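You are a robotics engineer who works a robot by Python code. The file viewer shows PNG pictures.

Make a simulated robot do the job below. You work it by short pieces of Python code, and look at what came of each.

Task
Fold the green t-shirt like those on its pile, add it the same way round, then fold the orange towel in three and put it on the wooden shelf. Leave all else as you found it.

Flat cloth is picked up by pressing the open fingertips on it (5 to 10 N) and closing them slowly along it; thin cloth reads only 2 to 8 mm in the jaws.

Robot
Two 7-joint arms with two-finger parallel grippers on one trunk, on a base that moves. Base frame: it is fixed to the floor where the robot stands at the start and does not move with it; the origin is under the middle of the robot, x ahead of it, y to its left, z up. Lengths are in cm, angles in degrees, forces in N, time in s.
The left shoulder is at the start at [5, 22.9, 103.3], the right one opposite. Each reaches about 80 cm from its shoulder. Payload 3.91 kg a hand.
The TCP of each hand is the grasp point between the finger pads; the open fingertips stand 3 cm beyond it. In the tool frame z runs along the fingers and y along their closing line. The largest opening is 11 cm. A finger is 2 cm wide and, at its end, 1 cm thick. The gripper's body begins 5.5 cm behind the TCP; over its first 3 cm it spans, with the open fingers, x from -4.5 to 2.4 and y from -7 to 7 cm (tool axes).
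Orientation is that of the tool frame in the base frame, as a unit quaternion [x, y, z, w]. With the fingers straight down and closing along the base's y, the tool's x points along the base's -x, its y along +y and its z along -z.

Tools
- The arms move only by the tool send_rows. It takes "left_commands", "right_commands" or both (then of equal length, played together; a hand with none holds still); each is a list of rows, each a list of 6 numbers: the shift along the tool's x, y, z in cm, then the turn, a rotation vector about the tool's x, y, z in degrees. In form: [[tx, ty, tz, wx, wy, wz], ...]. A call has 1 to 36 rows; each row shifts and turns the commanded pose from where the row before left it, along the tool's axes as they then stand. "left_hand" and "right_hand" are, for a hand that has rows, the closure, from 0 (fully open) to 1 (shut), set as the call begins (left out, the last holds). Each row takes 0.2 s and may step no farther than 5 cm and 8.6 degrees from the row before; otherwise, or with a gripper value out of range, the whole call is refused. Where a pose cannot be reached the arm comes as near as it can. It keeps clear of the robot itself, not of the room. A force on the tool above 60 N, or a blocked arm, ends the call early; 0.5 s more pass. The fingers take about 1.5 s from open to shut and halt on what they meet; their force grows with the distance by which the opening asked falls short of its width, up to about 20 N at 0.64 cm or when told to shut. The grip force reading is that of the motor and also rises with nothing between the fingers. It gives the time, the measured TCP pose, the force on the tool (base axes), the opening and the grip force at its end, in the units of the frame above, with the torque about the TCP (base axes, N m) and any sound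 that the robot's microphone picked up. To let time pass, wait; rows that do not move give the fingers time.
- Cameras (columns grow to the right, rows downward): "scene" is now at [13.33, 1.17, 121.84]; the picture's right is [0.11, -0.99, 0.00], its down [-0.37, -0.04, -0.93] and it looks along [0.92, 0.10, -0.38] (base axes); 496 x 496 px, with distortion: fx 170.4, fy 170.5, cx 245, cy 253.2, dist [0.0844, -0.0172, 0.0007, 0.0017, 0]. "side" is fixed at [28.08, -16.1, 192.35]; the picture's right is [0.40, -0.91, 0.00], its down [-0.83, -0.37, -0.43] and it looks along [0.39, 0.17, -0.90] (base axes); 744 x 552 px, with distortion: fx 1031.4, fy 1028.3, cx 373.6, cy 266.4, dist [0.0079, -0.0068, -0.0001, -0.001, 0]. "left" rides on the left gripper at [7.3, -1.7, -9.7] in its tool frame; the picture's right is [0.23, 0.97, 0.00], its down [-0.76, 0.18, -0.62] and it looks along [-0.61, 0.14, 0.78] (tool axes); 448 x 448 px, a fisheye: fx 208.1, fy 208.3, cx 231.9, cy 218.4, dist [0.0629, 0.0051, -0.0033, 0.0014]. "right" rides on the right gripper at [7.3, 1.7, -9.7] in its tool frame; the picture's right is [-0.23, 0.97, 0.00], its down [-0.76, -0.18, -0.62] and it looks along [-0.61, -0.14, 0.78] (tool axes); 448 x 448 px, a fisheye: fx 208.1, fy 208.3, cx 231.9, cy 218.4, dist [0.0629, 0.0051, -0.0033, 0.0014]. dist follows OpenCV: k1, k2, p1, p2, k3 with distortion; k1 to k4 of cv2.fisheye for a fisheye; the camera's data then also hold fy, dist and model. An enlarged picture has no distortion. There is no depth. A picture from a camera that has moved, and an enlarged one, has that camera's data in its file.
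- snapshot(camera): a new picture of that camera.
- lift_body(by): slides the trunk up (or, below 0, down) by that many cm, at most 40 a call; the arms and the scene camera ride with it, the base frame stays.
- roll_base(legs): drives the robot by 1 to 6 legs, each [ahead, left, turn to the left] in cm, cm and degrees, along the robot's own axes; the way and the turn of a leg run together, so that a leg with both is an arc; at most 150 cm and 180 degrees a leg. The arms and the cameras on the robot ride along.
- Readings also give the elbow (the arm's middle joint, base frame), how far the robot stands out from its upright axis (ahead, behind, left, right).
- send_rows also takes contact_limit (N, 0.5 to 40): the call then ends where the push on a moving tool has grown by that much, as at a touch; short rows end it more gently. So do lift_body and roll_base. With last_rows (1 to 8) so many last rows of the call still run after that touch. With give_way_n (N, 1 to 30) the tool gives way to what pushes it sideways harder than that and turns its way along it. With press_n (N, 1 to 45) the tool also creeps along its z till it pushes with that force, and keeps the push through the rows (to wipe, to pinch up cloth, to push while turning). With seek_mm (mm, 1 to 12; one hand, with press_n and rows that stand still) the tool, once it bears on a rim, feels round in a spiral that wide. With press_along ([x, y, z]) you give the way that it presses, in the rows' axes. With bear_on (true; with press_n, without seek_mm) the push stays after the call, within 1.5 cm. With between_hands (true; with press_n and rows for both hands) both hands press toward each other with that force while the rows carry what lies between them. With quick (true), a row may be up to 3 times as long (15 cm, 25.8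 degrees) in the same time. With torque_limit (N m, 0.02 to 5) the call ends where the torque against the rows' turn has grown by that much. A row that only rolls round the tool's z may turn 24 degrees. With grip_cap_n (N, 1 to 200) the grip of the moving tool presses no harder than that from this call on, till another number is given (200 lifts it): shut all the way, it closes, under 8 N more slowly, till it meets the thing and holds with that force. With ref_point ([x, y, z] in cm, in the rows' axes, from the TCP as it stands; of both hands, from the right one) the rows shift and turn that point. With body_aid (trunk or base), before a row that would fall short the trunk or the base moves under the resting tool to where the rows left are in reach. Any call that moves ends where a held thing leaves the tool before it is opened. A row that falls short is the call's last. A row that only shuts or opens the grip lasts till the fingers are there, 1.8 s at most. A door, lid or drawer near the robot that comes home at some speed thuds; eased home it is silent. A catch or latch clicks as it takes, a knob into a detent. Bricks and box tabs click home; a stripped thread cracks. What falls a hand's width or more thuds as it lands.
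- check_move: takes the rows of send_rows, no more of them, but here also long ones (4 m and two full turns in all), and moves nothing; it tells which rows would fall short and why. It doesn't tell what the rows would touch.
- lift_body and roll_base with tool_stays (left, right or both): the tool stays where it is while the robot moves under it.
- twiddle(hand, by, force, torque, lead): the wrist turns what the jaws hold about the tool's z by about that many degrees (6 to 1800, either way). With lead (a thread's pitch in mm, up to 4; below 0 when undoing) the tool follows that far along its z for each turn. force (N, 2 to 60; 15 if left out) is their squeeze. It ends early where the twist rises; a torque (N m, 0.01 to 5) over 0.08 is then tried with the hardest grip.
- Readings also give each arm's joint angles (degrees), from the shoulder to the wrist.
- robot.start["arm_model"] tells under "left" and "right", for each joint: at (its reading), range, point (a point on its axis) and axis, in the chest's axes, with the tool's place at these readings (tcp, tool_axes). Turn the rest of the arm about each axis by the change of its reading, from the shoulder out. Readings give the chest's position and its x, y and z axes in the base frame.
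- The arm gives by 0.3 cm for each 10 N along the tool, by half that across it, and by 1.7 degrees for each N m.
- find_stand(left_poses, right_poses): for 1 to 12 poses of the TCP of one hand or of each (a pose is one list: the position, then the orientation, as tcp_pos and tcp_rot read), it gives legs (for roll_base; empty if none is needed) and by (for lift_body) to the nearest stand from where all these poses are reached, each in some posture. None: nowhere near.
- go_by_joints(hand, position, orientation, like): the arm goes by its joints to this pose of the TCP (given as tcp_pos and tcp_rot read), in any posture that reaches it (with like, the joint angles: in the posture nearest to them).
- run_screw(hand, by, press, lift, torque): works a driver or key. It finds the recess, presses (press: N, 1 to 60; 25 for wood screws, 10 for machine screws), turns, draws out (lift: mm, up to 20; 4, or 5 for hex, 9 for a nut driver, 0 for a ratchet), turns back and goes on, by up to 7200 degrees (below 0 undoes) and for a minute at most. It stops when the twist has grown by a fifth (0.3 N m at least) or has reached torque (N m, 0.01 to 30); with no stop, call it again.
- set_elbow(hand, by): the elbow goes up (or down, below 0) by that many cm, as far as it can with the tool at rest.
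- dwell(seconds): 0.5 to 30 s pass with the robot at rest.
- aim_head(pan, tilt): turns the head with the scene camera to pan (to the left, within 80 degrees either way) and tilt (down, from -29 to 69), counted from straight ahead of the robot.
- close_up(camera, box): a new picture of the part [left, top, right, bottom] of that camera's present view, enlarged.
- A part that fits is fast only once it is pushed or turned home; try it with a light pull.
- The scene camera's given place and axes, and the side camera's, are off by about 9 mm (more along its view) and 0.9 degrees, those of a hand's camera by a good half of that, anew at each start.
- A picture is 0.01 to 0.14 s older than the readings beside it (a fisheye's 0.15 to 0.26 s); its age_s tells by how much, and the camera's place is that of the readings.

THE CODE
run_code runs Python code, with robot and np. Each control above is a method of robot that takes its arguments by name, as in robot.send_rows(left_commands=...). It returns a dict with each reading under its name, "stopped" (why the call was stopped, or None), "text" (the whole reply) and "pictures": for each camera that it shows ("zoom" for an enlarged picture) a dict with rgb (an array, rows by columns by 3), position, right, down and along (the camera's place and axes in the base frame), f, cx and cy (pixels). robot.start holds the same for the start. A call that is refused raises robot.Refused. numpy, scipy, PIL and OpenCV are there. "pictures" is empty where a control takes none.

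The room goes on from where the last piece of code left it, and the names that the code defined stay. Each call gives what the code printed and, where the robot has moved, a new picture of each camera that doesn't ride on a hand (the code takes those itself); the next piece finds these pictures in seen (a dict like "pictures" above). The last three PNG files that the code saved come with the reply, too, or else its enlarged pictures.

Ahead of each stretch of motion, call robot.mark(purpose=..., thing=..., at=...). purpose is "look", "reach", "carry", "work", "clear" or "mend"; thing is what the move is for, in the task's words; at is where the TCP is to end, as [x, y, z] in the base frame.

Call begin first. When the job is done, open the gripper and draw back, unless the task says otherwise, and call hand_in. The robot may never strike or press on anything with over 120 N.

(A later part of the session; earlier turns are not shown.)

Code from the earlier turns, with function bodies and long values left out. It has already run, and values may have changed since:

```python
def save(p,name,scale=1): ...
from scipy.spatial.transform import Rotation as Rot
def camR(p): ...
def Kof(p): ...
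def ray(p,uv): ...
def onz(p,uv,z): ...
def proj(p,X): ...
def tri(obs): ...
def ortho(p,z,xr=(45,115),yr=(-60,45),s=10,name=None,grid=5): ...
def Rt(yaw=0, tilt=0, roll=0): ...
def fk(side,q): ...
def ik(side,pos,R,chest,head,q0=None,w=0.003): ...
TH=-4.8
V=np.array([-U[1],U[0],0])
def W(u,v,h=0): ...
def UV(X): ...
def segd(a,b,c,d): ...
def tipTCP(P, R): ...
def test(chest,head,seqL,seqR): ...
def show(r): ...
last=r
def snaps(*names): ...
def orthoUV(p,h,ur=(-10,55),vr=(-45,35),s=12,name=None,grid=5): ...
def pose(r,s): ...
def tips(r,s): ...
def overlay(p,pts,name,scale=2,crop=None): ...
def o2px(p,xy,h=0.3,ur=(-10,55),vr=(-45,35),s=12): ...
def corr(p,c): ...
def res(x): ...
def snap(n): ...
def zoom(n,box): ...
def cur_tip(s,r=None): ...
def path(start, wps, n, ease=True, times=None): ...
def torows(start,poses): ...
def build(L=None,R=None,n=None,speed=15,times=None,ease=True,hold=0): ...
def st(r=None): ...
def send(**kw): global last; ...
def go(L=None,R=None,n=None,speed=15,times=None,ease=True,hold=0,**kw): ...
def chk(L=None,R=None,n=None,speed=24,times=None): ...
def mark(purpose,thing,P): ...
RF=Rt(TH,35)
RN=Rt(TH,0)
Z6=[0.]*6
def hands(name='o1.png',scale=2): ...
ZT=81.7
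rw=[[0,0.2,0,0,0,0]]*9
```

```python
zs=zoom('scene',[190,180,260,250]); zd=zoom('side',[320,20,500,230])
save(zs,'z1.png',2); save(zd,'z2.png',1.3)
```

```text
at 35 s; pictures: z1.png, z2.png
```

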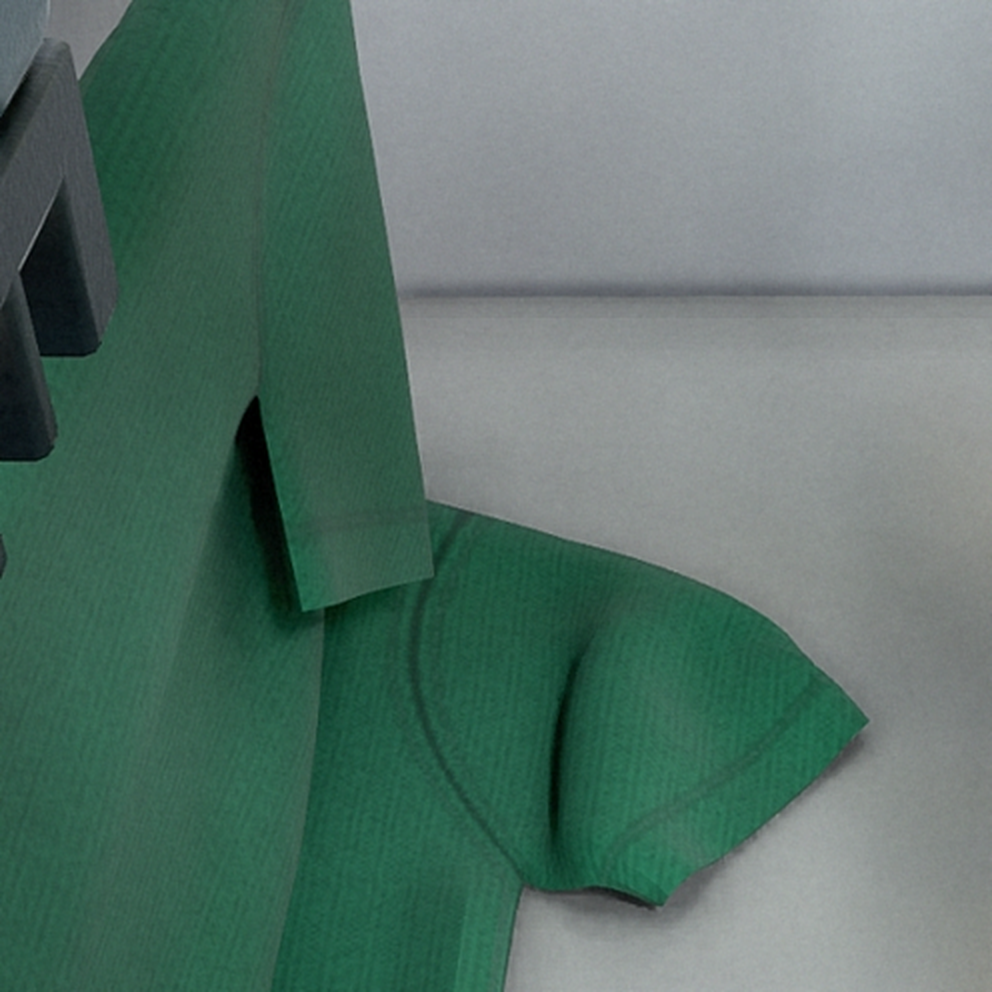

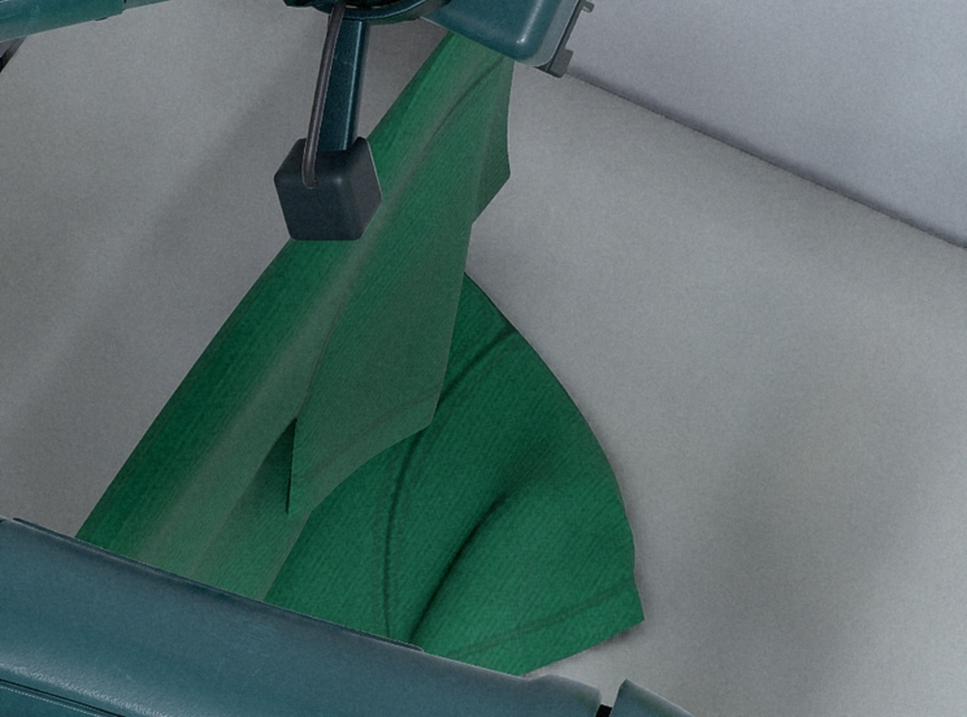

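```python
def T2(a,pa,sa,b,pb,sb):
    X,e=tri([(a,np.array(pa)/sa),(b,np.array(pb)/sb)]); return UV(X),e
print('tip',T2(zs,(432,575),2,zd,(430,425),1.3)); print('low',T2(zs,(303,611),2,zd,(289,514),1.3)); print('armpit',T2(zs,(256,396),2,zd,(296,419),1.3))
print('first tip',T2(zs,(868,720),2,zd,(645,620),1.3))
s_=snap('scene'); print(UV(onz(s_,[(175.5,329),(211,331),(226,243)],82.2)))
```

```text
tip (array([33.29,  8.55,  2.58]), [0.02, 0.02])
low (array([25.16,  9.67,  7.34]), [0.04, 0.04])
armpit (array([26.54, 10.16, 11.12]), [0.0, 0.0])
first tip (array([31.29, -1.4 , -0.02]), [0.01, 0.01])
[[ 0.13 13.74  0.5 ]
 [-0.31  6.9   0.5 ]
 [24.93  6.29  0.5 ]]
at 35 s; pictures: none, as the robot has not moved
```

```python
mark('work','green t-shirt',tipTCP(W(40.9,-3.3,2.2),RF))
pts=[(11.8,15.2,0),(7.8,12.2,0),(1.5,6.2,5),(-2.2,2.6,10),(-3.3,1.6,12)]
Lw=[(W(41.3-0.1*i,v,h+0.65),Rt(TH,35+r*0.2,r)) for i,(v,h,r) in enumerate(pts)]
Rw=[(W(1.7+0.05*i,v,h),Rt(TH,0,r)) for i,(v,h,r) in enumerate(pts)]
b=build(Lw,Rw,speed=11); c=robot.check_move(**b)['text']; print(c)
if 'every row' in c:
    send(**b)
    a,b=hands()
    d=snap('side'); orthoUV(d,0.8,ur=(-8,50),vr=(-30,20),s=16,name='o2.png')
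```

```text
every row is in reach
t 37.8 stopped None
  left tip uvh [41.12 -3.31  2.17] F [0.5, -0.7, -0.1] gap 0.39 grip 5.2 q [99.6, -9.9, -116.8, 48.6, 76.4, -65.2, 62.8]
  right tip uvh [ 2.04 -3.35  1.47] F [1.2, 0.3, 0.4] gap 0.42 grip 5.9 q [101.0, 30.8, -96.9, 133.0, -86.5, 71.2, -78.4]
  >> ["left joints allow a turn about the tool's z of: [230.0, -110.0]", "right joints allow a turn about the tool's z of: [250.0, -90.0]"]
at 39 s; pictures: scene, side, o1.png, o2.png
```

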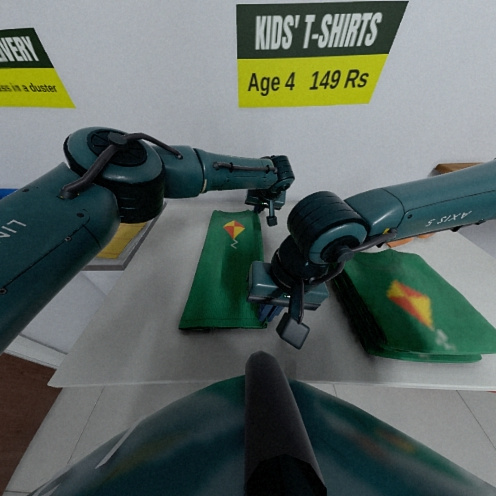

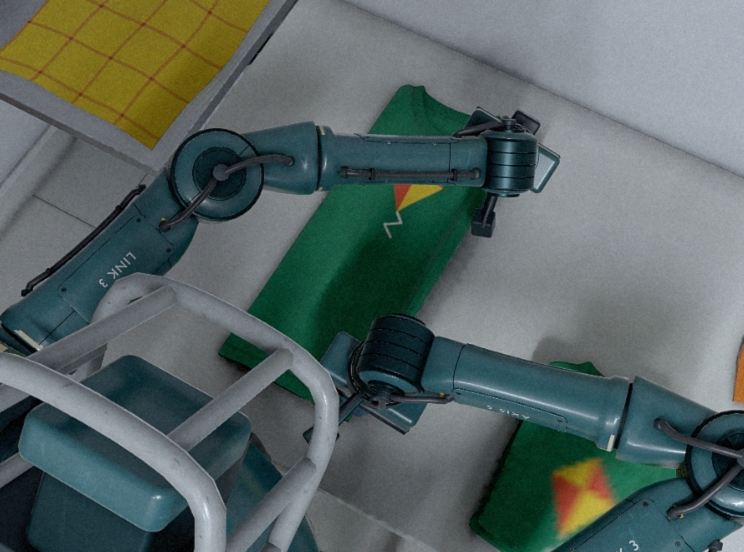

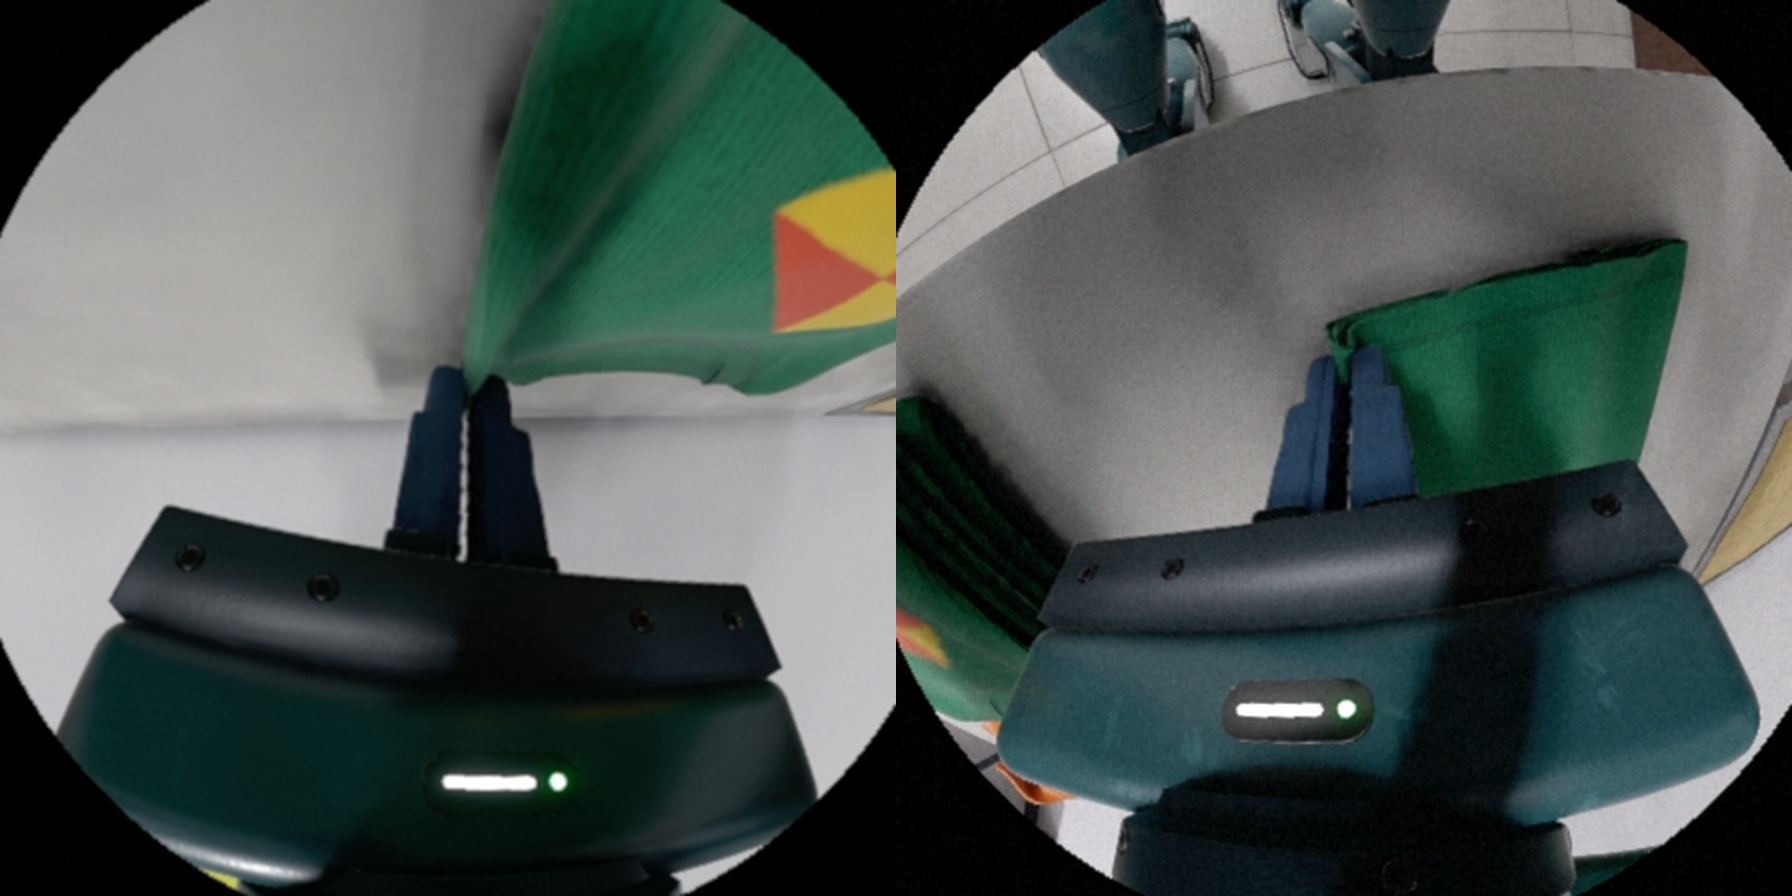

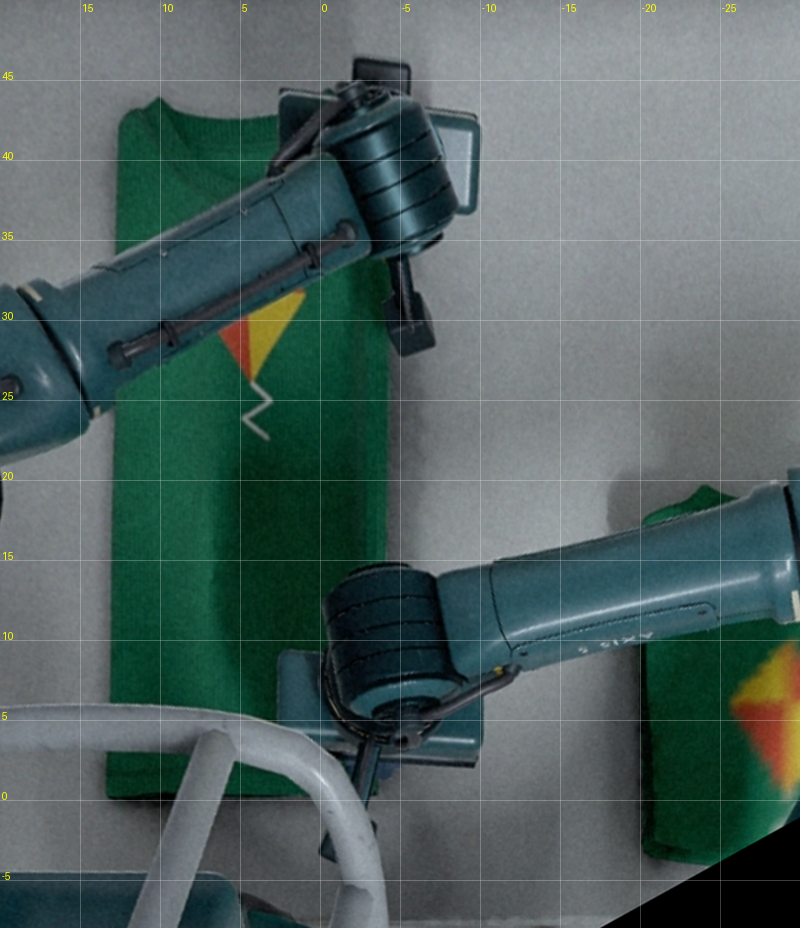

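```python
def RL(t=10,f=0): return Rot.from_rotvec(-V*np.radians(f))*Rt(TH-90,t)
def RR(t=10,f=0): return Rot.from_rotvec(-V*np.radians(f))*Rt(TH+90,t)
print(RL(10,30).apply([0,0,1]),RR(10,30).apply([0,0,1]))
def test2(ub,vb,zc_,seq,head=TH,q=None):
    chest=W(ub,vb,zc_-ZT); qL,qR=q or (last['left_joint angles'],last['right_joint angles'])
    for (pL,RL_),(pR,RR_) in seq:
        qL,eL,PL,tL=ik('left',tipTCP(pL,RL_),RL_,chest,head,qL); qR,eR,PR,tR=ik('right',tipTCP(pR,RR_),RR_,chest,head,qR)
        sL=[(PL[1],PL[3]),(PL[3],PL[5]),(PL[5],tL)]; sR=[(PR[1],PR[3]),(PR[3],PR[5]),(PR[5],tR)]
        d=min(segd(*a,*b) for a in sL for b in sR)
        print('eL %.1f eR %.1f d %.1f'%(eL,eR,d),'L',qL.round(),UV(PL[3]).round(),'R',qR.round(),UV(PR[3]).round())
    return qL,qR
print(UV(np.array(last['chest position'])))
q=test2(-26.4,-0.4,103.2,[((W(21.2,11.3,h),RL()),(W(21.2,-2.6,h),RR())) for h in (1,12,27)])
for zc_ in (103.2,115):
  for ub in (-26.4,-32):
    print(zc_,ub)
    test2(ub,-33.4,zc_,[((W(u,-22,h),RL(10,f)),(W(u,-36,h),RR(10,f))) for u,h,f in ((20,27,0),(8,17,15),(-2,9.5,35))],q=q)
```

```text
[ 0.48 -0.21 -0.85] [ 0.51  0.13 -0.85]
[-26.37  -0.34  21.58]
eL 0.0 eR 7.5 d 14.4 L [ 100.   37. -101.   97.  102.  -76.  -32.] [ 4. 40. 25.] R [ 116.   19. -120.  109.  -90.   52. -169.] [  6. -32.  34.]
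eL 0.0 eR 8.8 d 14.2 L [110.  36. -95.  93. 112. -87. -33.] [ 3. 39. 30.] R [  96.   22.  -76.  102.  -90.   95. -169.] [  8. -33.  25.]
eL 0.0 eR 9.8 d 14.8 L [ 122.   28.  -89.   74.  120. -105.  -37.] [ 3. 35. 36.] R [ 102.   15.  -56.   88.  -82.  112. -169.] [  8. -30.  29.]
103.2 -26.4
eL 0.0 eR 9.1 d 14.8 L [ 122.   29.  -89.   77.  121. -104.  -34.] [ 2.  3. 37.] R [ 102.   16.  -56.   90.  -80.  112. -169.] [  8. -63.  29.]
eL 0.0 eR 0.8 d 14.9 L [121.  48. -87. 129. 110. -85.  -8.] [-2. 11. 33.] R [  91.   19.  -56.  122.  -88.  112. -169.] [  8. -65.  23.]
eL 8.9 eR 3.9 d 9.1 L [117.  27. -82. 141. 102. -94.  24.] [ 4.  2. 35.] R [ 101.    3.  -75.  141.  -96.  112. -137.] [  9. -56.  28.]
103.2 -32
eL 0.0 eR 12.2 d 15.4 L [ 120.   21.  -90.   60.  118. -106.  -45.] [-1. -1. 36.] R [ 100.   14.  -55.   83.  -87.  112. -169.] [  3. -62.  28.]
eL 0.0 eR 3.9 d 14.5 L [118.  45. -89. 119. 106. -85. -16.] [-6. 10. 33.] R [  99.   23.  -67.  117.  -90.  103. -169.] [  2. -67.  27.]
eL 6.1 eR 1.9 d 12.2 L [110.  39. -84. 141.  89. -91.  10.] [-3.  8. 30.] R [  97.   16.  -77.  141. -106.  106. -152.] [  3. -63.  26.]
115 -26.4
eL 0.0 eR 8.4 d 14.6 L [113.  36. -93.  93. 114. -91. -31.] [ 3.  6. 43.] R [  90.   18.  -61.  100.  -90.  109. -169.] [  9. -64.  34.]
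eL 0.0 eR 0.0 d 15.0 L [106.  49. -95. 138.  87. -76.  -1.] [-1. 12. 39.] R [  98.   29.  -87.  130.  -97.   84. -169.] [  6. -70.  37.]
eL 9.9 eR 4.1 d 5.6 L [  90.   10. -108.  141.   60. -104.   43.] [ 9. -7. 33.] R [  92.   -3. -107.  141. -124.  104. -126.] [  9. -53.  34.]
115 -32
eL 0.0 eR 11.2 d 14.4 L [111.  29. -94.  78. 113. -92. -40.] [-1.  3. 43.] R [ 100.   21.  -77.   96.  -90.   93. -169.] [  2. -66.  39.]
eL 0.0 eR 1.9 d 14.8 L [105.  47. -96. 127.  88. -75. -10.] [-5. 11. 39.] R [ 124.   23. -116.  123.  -90.   56. -169.] [ -2. -67.  49.]
eL 6.9 eR 2.1 d 11.2 L [ 84.  35. -99. 141.  52. -91.  16.] [-1.  5. 30.] R [ 110.    6. -118.  141. -126.   78. -129.] [  2. -58.  43.]
at 39 s; pictures: none, as the robot has not moved
```

```python
def RR(t=12,f=0): return Rot.from_rotvec(-V*np.radians(f))*Rt(TH-90,-t)
q=test2(-26.4,-0.4,103.2,[((W(21.2,11.3,h),RL()),(W(21.2,-2.6,h),RR())) for h in (1,12,27)])
for zc_ in (103.2,113):
  for ub in (-36,-40):
    print(zc_,ub)
    test2(ub,-29,zc_,[((W(u,-22,h),RL(10,f)),(W(u,-36,h),RR(12,f))) for u,h,f in ((21,29,0),(20,27,15),(8,17,20),(-1,9.5,35),(-4,13,35))],q=q)
Lw=[(W(41,-3.6,2.3),Rt(TH,37,12)),(W(40.3,-4.3,5),Rt(TH,37,10)),(W(31,6,7.5),Rt(TH-45,22)),(W(21.2,11.3,3.2),RL())]
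Rw=[(W(2,-3.6,1.6),Rt(TH,0,12)),(W(2.2,-4.3,4.4),Rt(TH,0,10)),(W(10,-5,7),Rt(TH-45,-8,8)),(W(21.2,-2.6,3.2),RR())]
chk(Lw,Rw,times=[1,2,6,10])
test2(-26.4,-0.4,103.2,list(zip(path(cur_tip('left'),Lw,10,False,[1,2,6,10]),path(cur_tip('right'),Rw,10,False,[1,2,6,10]))))
```

```text
eL 0.0 eR 0.0 d 15.0 L [ 100.   37. -101.   97.  102.  -76.  -32.] [ 4. 40. 25.] R [  99.   23. -100.   91.  -77.   72.  -24.] [  8. -34.  26.]
eL 0.0 eR 0.0 d 15.0 L [110.  36. -95.  93. 112. -87. -33.] [ 3. 39. 30.] R [108.  22. -94.  87. -68.  83. -26.] [  7. -33.  31.]
eL 0.0 eR 0.0 d 15.0 L [ 122.   28.  -89.   74.  120. -105.  -37.] [ 3. 35. 36.] R [121.  15. -87.  67. -59. 101. -31.] [  5. -30.  37.]
103.2 -36
eL 0.0 eR 0.0 d 15.1 L [ 120.   -2.  -94.   19.  116. -112.  -62.] [-4. -9. 37.] R [120.   0. -92.  23. -65. 111. -60.] [ -4. -50.  37.]
eL 0.0 eR 0.0 d 15.1 L [121.  18. -92.  64. 110. -92. -43.] [-5.  2. 37.] R [120.  20. -90.  65. -71.  92. -43.] [ -5. -60.  36.]
eL 0.0 eR 0.0 d 15.1 L [120.  36. -94. 112. 101. -79. -14.] [-8. 10. 34.] R [118.  37. -91. 113. -80.  79. -15.] [ -8. -69.  33.]
eL 1.5 eR 1.8 d 13.8 L [114.  35. -95. 141.  76. -81.  16.] [-7. 10. 32.] R [ 113.   37.  -94.  141. -104.   80.   14.] [ -7. -69.  31.]
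eL 2.2 eR 2.5 d 13.2 L [117.  33. -85. 141.  88. -87.  17.] [-7.  9. 34.] R [118.  35. -86. 141. -92.  84.  15.] [ -8. -68.  34.]
103.2 -40
eL 2.4 eR 2.2 d 15.8 L [ 118.   -7.  -95.    8.  113. -109.  -69.] [ -8. -12.  36.] R [118.  -6. -94.   8. -66. 109. -69.] [ -8. -47.  36.]
eL 0.0 eR 0.0 d 15.1 L [120.  11. -94.  48. 110. -93. -52.] [-8. -2. 37.] R [119.  13. -93.  49. -70.  92. -52.] [ -8. -57.  36.]
eL 0.0 eR 0.0 d 15.1 L [119.  33. -96. 104. 100. -78. -21.] [-11.   9.  34.] R [118.  35. -95. 104. -80.  77. -21.] [-11. -68.  34.]
eL 0.0 eR 0.0 d 15.1 L [113.  38. -98. 138.  71. -77.  12.] [-11.  12.  31.] R [ 112.   40.  -97.  139. -110.   76.   10.] [-12. -70.  31.]
eL 0.1 eR 0.4 d 15.0 L [119.  38. -92. 141.  80. -80.  13.] [-12.  11.  34.] R [ 117.   40.  -91.  141. -100.   79.   11.] [-13. -70.  33.]
113 -36
eL 0.0 eR 0.0 d 15.1 L [112.  13. -94.  51. 114. -98. -49.] [-3. -1. 43.] R [111.  14. -92.  52. -66.  97. -49.] [ -2. -57.  42.]
eL 0.0 eR 0.0 d 15.1 L [113.  24. -94.  78. 103. -82. -37.] [-4.  5. 42.] R [112.  25. -93.  79. -77.  82. -37.] [ -4. -63.  42.]
eL 0.0 eR 0.0 d 15.1 L [108.  37. -98. 119.  86. -73.  -8.] [-6. 11. 39.] R [107.  39. -97. 120. -95.  72.  -9.] [ -7. -70.  38.]
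eL 2.0 eR 2.3 d 13.2 L [  94.   32. -103.  141.   50.  -84.   21.] [-4.  9. 33.] R [  93.   34. -102.  141. -130.   82.   18.] [ -4. -68.  32.]
eL 4.0 eR 4.4 d 11.1 L [ 95.  28. -92. 141.  64. -93.  21.] [-3.  7. 34.] R [  96.   30.  -93.  141. -116.   90.   19.] [ -3. -65.  34.]
113 -40
eL 0.0 eR 0.0 d 15.1 L [ 110.    0.  -96.   25.  113. -102.  -63.] [-6. -8. 42.] R [110.   2. -94.  27. -67. 101. -62.] [ -6. -51.  42.]
eL 0.0 eR 0.0 d 15.1 L [112.  19. -95.  65. 104. -82. -44.] [-7.  2. 42.] R [111.  20. -94.  66. -76.  82. -45.] [ -7. -61.  42.]
eL 0.0 eR 0.0 d 15.1 L [107.  35. -99. 110.  87. -71. -15.] [-10.  10.  39.] R [106.  36. -98. 111. -93.  70. -16.] [-10. -69.  38.]
eL 0.0 eR 0.0 d 15.1 L [  95.   37. -105.  139.   47.  -78.   16.] [-9. 11. 33.] R [  93.   39. -103.  140. -135.   77.   14.] [-10. -70.  32.]
eL 1.6 eR 1.8 d 13.7 L [ 98.  35. -97. 141.  58. -85.  17.] [-9. 10. 35.] R [  96.   36.  -96.  141. -122.   83.   14.] [ -9. -69.  34.]
17 rows: every row is in reach
eL 0.0 eR 0.0 d 19.8 L [  99.  -11. -116.   47.   77.  -66.   62.] [ 8. 15. 26.] R [101.  32. -97. 133. -86.  71. -79.] [  6. -38.  27.]
eL 0.0 eR 0.0 d 19.5 L [ 103.   -9. -114.   50.   79.  -67.   63.] [ 8. 16. 27.] R [105.  32. -93. 132. -80.  75. -80.] [  5. -38.  28.]
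eL 0.0 eR 0.0 d 21.6 L [ 105.   -1. -111.   61.   82.  -64.   52.] [ 9. 20. 29.] R [106.  33. -93. 131. -77.  76. -72.] [  5. -39.  29.]
eL 0.0 eR 0.0 d 22.9 L [ 106.   10. -108.   72.   87.  -63.   41.] [ 8. 26. 30.] R [107.  34. -93. 127. -75.  76. -66.] [  4. -39.  29.]
eL 0.0 eR 0.0 d 24.0 L [ 106.   21. -104.   80.   93.  -63.   26.] [ 7. 32. 29.] R [107.  34. -94. 122. -74.  76. -60.] [  4. -39.  29.]
eL 0.0 eR 0.0 d 23.6 L [ 105.   28. -101.   83.  100.  -66.   10.] [ 6. 35. 29.] R [107.  34. -95. 117. -74.  76. -53.] [  4. -39.  29.]
eL 0.0 eR 0.0 d 20.8 L [ 105.   31. -100.   87.  102.  -70.   -2.] [ 5. 37. 28.] R [107.  32. -96. 112. -73.  76. -46.] [  5. -38.  29.]
eL 0.0 eR 0.0 d 18.2 L [104.  34. -99.  90. 104. -73. -13.] [ 5. 38. 28.] R [106.  30. -98. 106. -73.  75. -39.] [  5. -37.  29.]
eL 0.0 eR 0.0 d 16.1 L [ 103.   36. -100.   94.  105.  -75.  -23.] [ 4. 39. 27.] R [ 105.   27. -100.   99.  -73.   74.  -32.] [  6. -36.  28.]
eL 0.0 eR 0.0 d 15.0 L [ 102.   37. -101.   97.  105.  -77.  -32.] [ 4. 40. 27.] R [ 103.   23. -101.   91.  -73.   73.  -25.] [  7. -34.  28.]
at 39 s; pictures: scene, side
```

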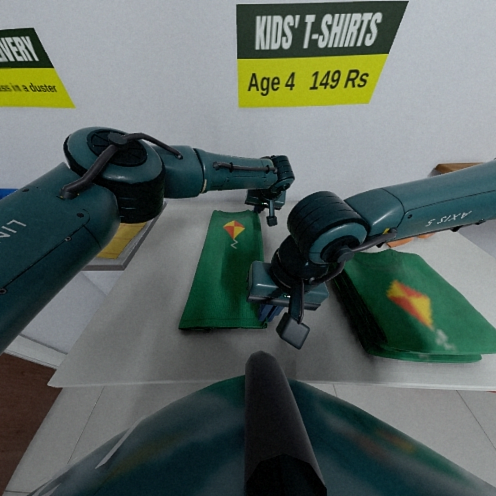

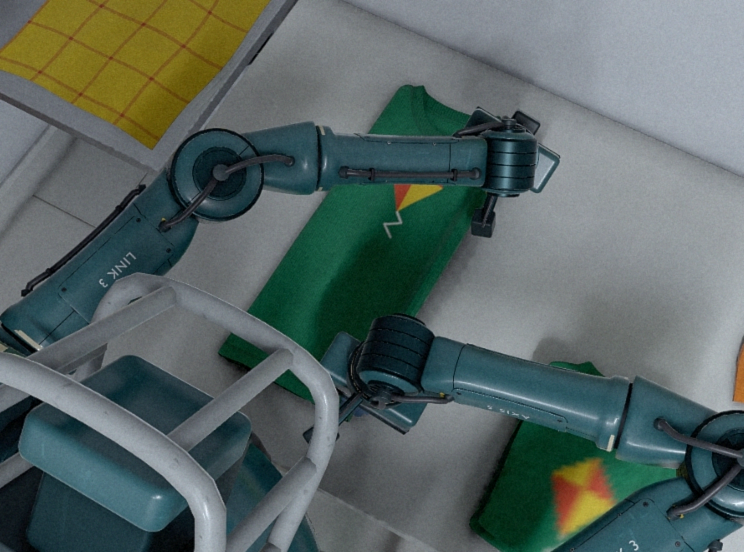

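```python
mark('clear','green t-shirt',tipTCP(W(40.3,-4.3,5),RF))
go(L=Lw[:2],R=Rw[:2],n=5,times=[3,5],ease=False,left_hand=0.4,right_hand=0.4)
mark('reach','green t-shirt',tipTCP(W(21.2,11.3,0.8),RL()))
go(L=Lw[2:],R=Rw[2:],speed=20,times=[1,2])
a,b=hands()
d=snap('side'); orthoUV(d,0.8,ur=(-8,50),vr=(-30,20),s=16,name='o2.png')
s_=snap('scene'); orthoUV(s_,0.8,ur=(-8,50),vr=(-30,20),s=16,name='o3.png')
```

```text
t 40.7 stopped None
  left tip uvh [40.32 -4.28  4.92] F [0.9, -0.6, -0.3] gap 6.64 grip 0.0 q [102.3, -9.7, -114.0, 49.8, 78.2, -67.8, 62.6]
  right tip uvh [ 2.17 -4.3   4.49] F [0.7, -0.1, 0.0] gap 6.61 grip 0.1 q [105.6, 32.1, -94.2, 132.3, -78.9, 74.1, -80.8]
  >> ["left joints allow a turn about the tool's z of: [230.0, -110.0]", "right joints allow a turn about the tool's z of: [320.0, -90.0]"]
t 44.0 stopped None
  left tip uvh [21.2  11.28  3.2 ] F [0.4, -0.2, 0.1] gap 6.64 grip 0.1 q [103.1, 37.3, -101.6, 97.4, 105.3, -76.4, -32.3]
  right tip uvh [21.27 -2.59  3.13] F [0.7, 0.2, 0.3] gap 6.61 grip 0.1 q [102.9, 22.9, -101.7, 90.7, -73.0, 72.5, -25.0]
  >> ["left joints allow a turn about the tool's z of: [140.0, -220.0]", "right joints allow a turn about the tool's z of: [220.0, -150.0]"]
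at 44 s; pictures: scene, side, o1.png, o2.png, o3.png
```

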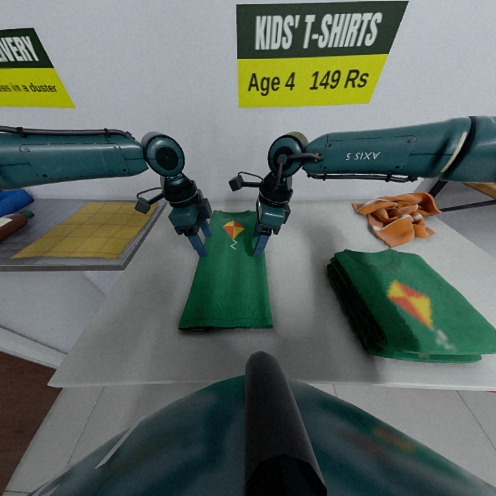

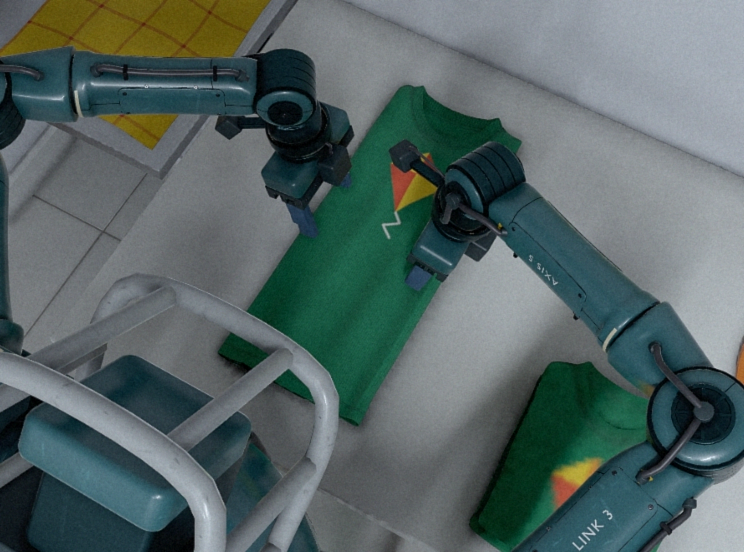

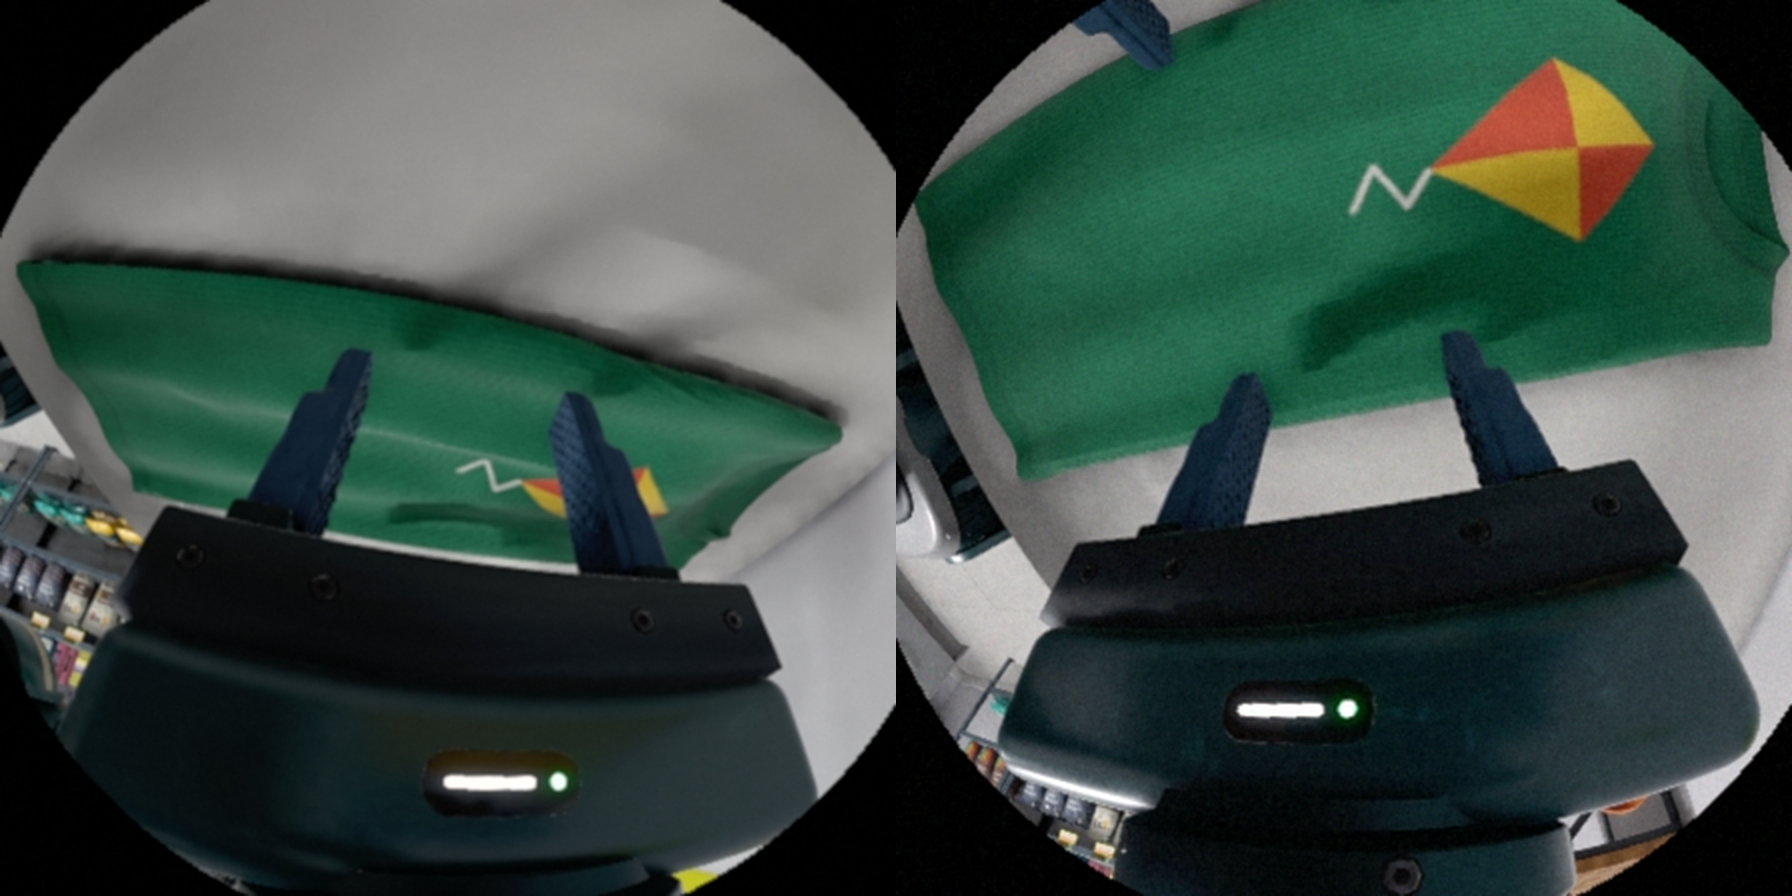

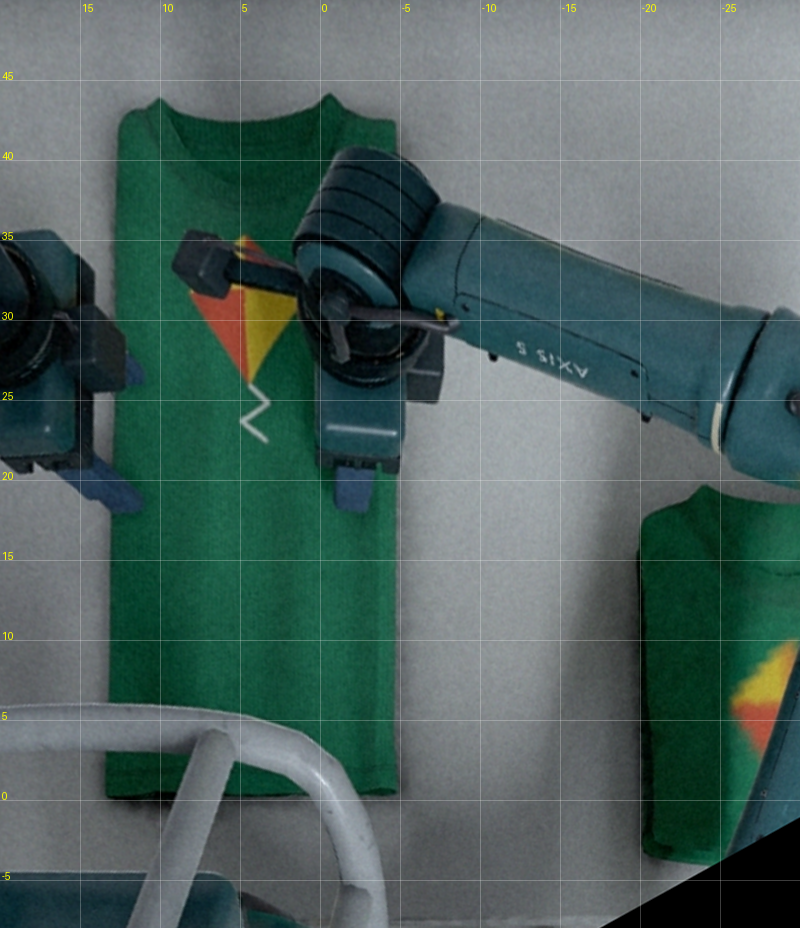

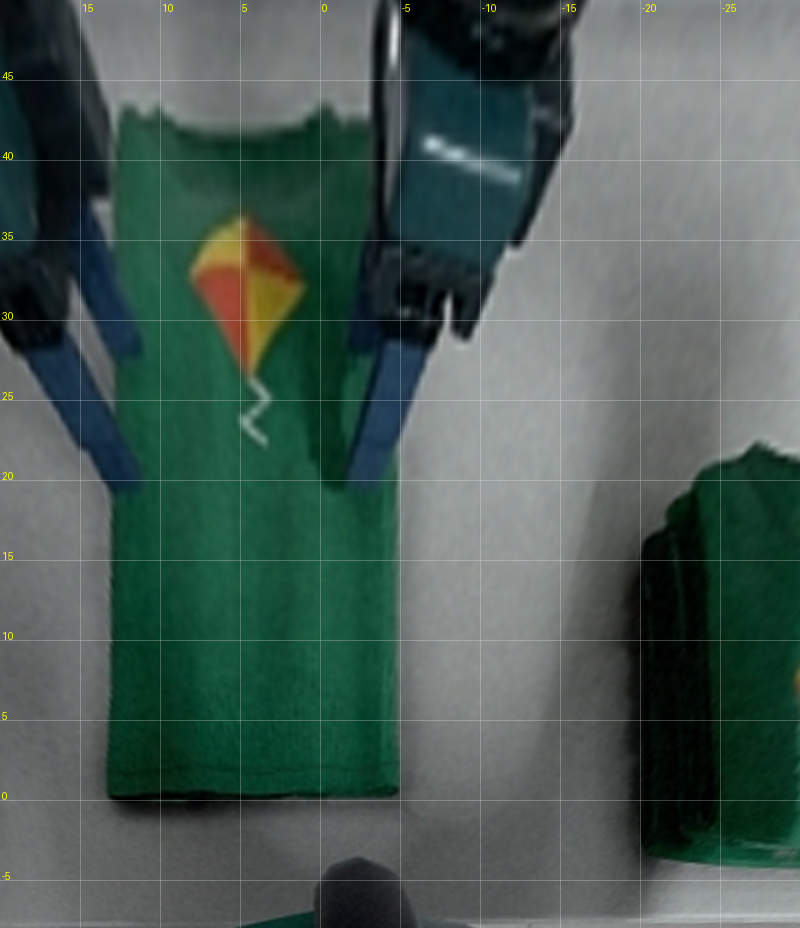

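```python
go(L=[(W(21.1,11.0,0.85),RL())],R=[(W(21.1,-2.7,0.85),RR())],n=5,contact_limit=5)
send(left_commands=[Z6]*3,right_commands=[Z6]*3,press_n=8)
send(left_commands=[Z6]*14,right_commands=[Z6]*14,press_n=8,left_hand=1,right_hand=1,grip_cap_n=7)
a,b=hands()
save(zoom('left',[180,140,280,240]),'z1.png',2)
```

```text
t 45.5 stopped None
  left tip uvh [21.18 11.06  0.83] F [0.3, 0.0, 1.2] gap 6.64 grip 0.0 q [100.5, 36.9, -102.4, 97.6, 103.0, -74.2, -31.8]
  right tip uvh [21.05 -2.72  0.91] F [0.8, 0.3, 0.3] gap 6.61 grip 0.1 q [100.8, 23.3, -102.8, 91.6, -75.1, 70.4, -25.2]
  >> ["left joints allow a turn about the tool's z of: [140.0, -220.0]", "right joints allow a turn about the tool's z of: [220.0, -140.0]"]
t 46.5 stopped None
  left tip uvh [21.16 10.98  0.67] F [0.6, 1.0, 5.7] gap 6.64 grip 0.0 q [100.3, 36.8, -102.5, 97.5, 102.7, -74.0, -31.7]
  right tip uvh [21.04 -2.57  0.45] F [0.5, -0.8, 7.1] gap 6.58 grip 0.1 q [100.3, 23.0, -103.1, 91.6, -75.7, 69.8, -25.0]
  >> ["left joints allow a turn about the tool's z of: [140.0, -220.0]", "right joints allow a turn about the tool's z of: [220.0, -140.0]"]
t 54.5 stopped None
  left tip uvh [21.14 10.83  0.63] F [0.3, -0.8, 6.7] gap 0.9 grip 8.2 q [99.8, 36.8, -102.0, 97.6, 102.3, -74.2, -31.6]
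  right tip uvh [21.   -2.44  0.45] F [0.4, 0.1, 9.6] gap 1.04 grip 6.1 q [100.0, 23.2, -102.7, 91.8, -76.0, 69.6, -24.8]
  >> ["left joints allow a turn about the tool's z of: [140.0, -220.0]", "right joints allow a turn about the tool's z of: [220.0, -140.0]"]
at 56 s; pictures: scene, side, o1.png, z1.png
```

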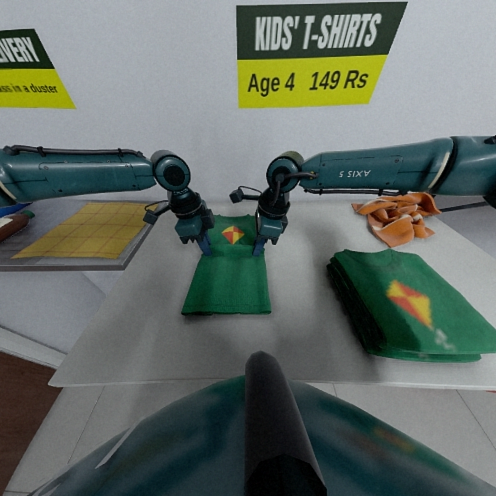

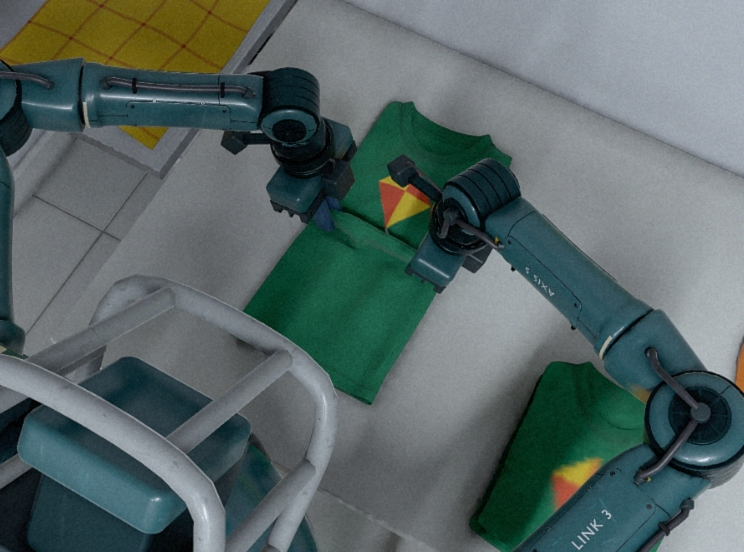

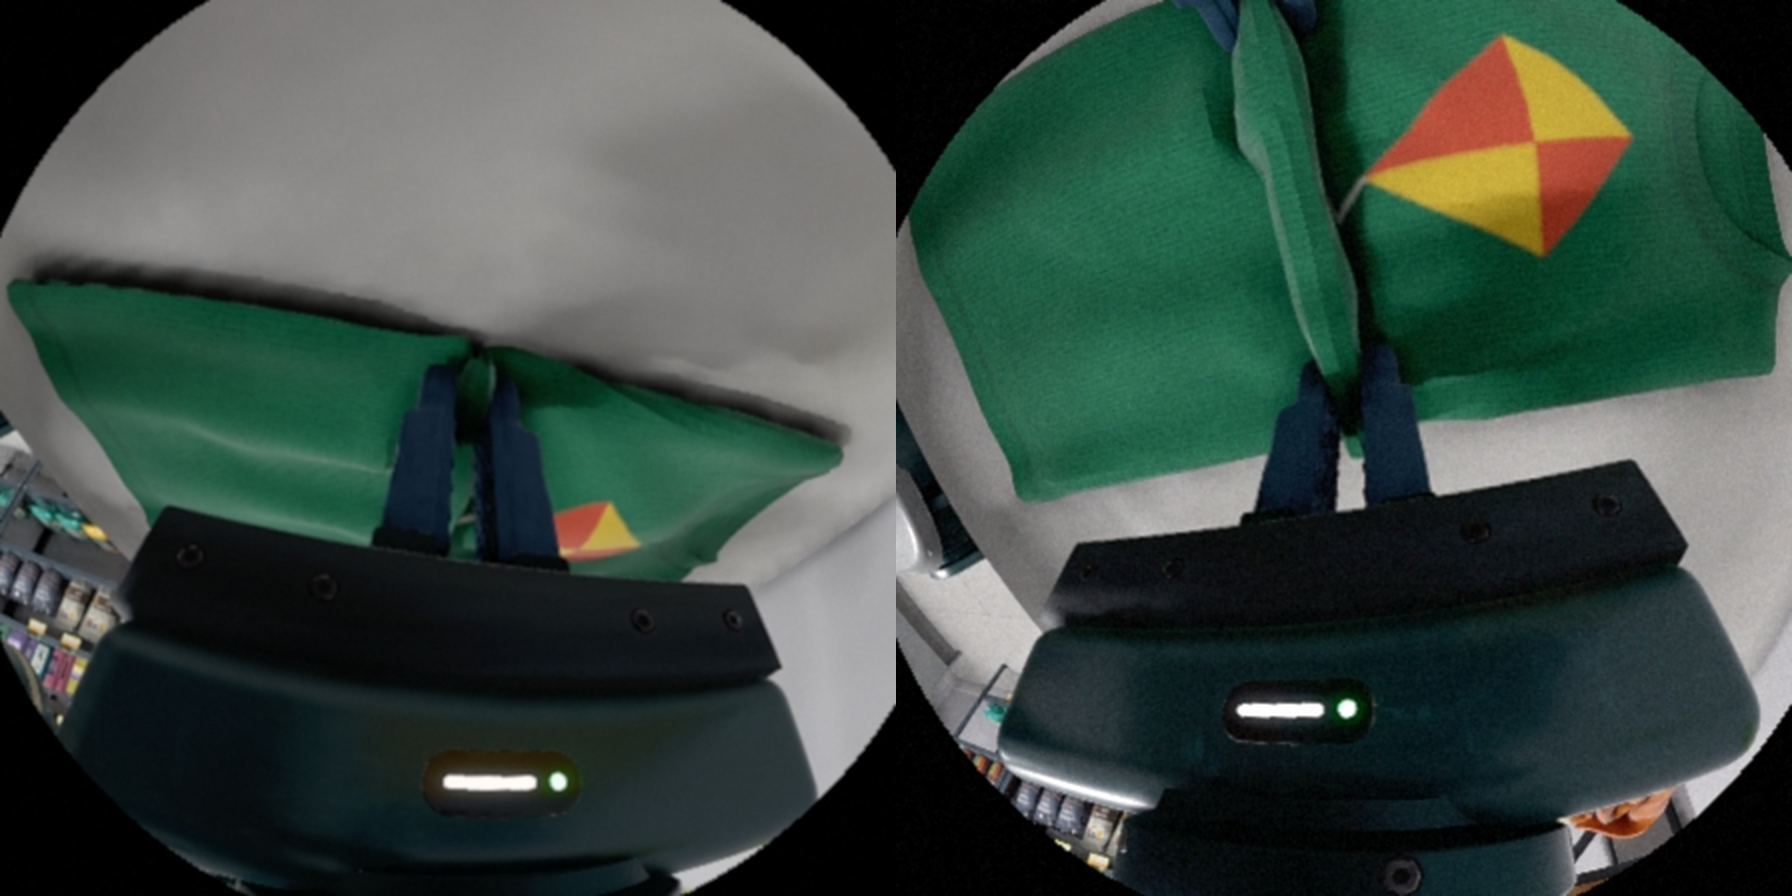

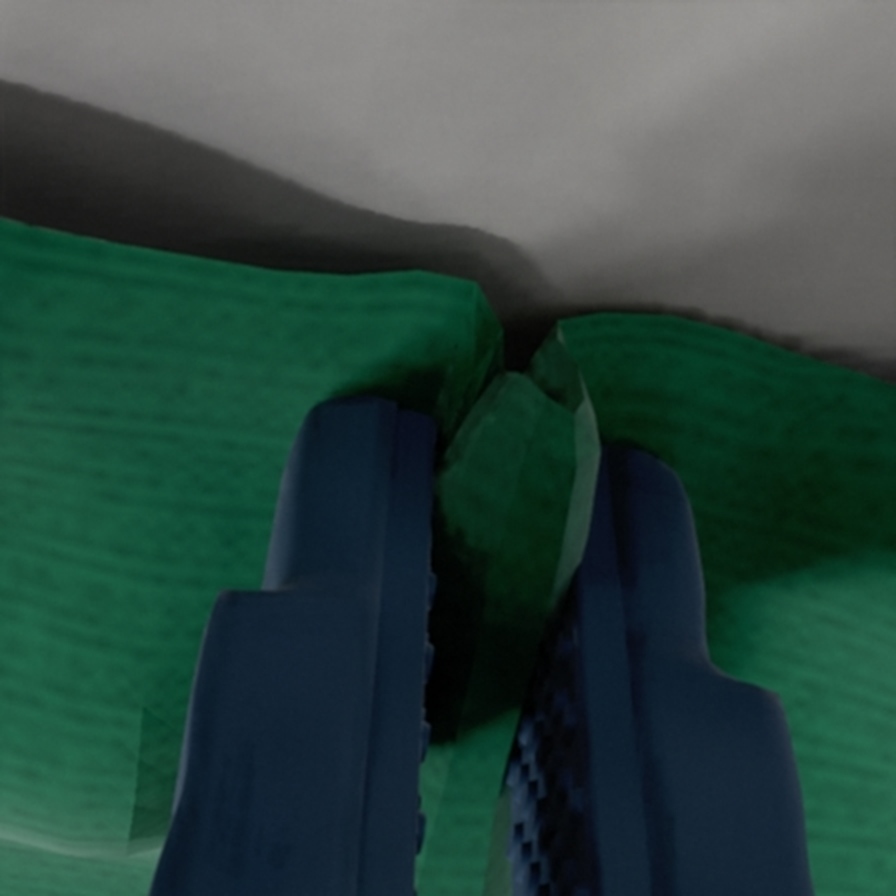

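```python
mark('work','green t-shirt',tipTCP(W(21.1,11.1,29),RL()))
go(L=[(W(21.1,11.1,12),RL())],R=[(W(21.1,-2.7,11.9),RR())],speed=9,left_hand=1,right_hand=1,grip_cap_n=200)
a,b=hands()
save(zoom('left',[130,80,330,280]),'z1.png',2)
save(zoom('scene',[170,170,300,300]),'z2.png',2)
```

```text
t 58.1 stopped None
  left tip uvh [21.11 11.07 11.56] F [0.6, -0.2, -0.4] gap 0.87 grip 8.4 q [109.4, 35.5, -95.7, 93.1, 111.6, -86.9, -32.5]
  right tip uvh [21.1  -2.73 11.45] F [0.5, 0.6, -0.3] gap 0.76 grip 20.3 q [109.0, 22.6, -95.5, 87.3, -67.3, 82.2, -26.2]
  >> ["left joints allow a turn about the tool's z of: [140.0, -230.0]", "right joints allow a turn about the tool's z of: [230.0, -150.0]"]
at 58 s; pictures: scene, side, o1.png, z1.png, z2.png
```

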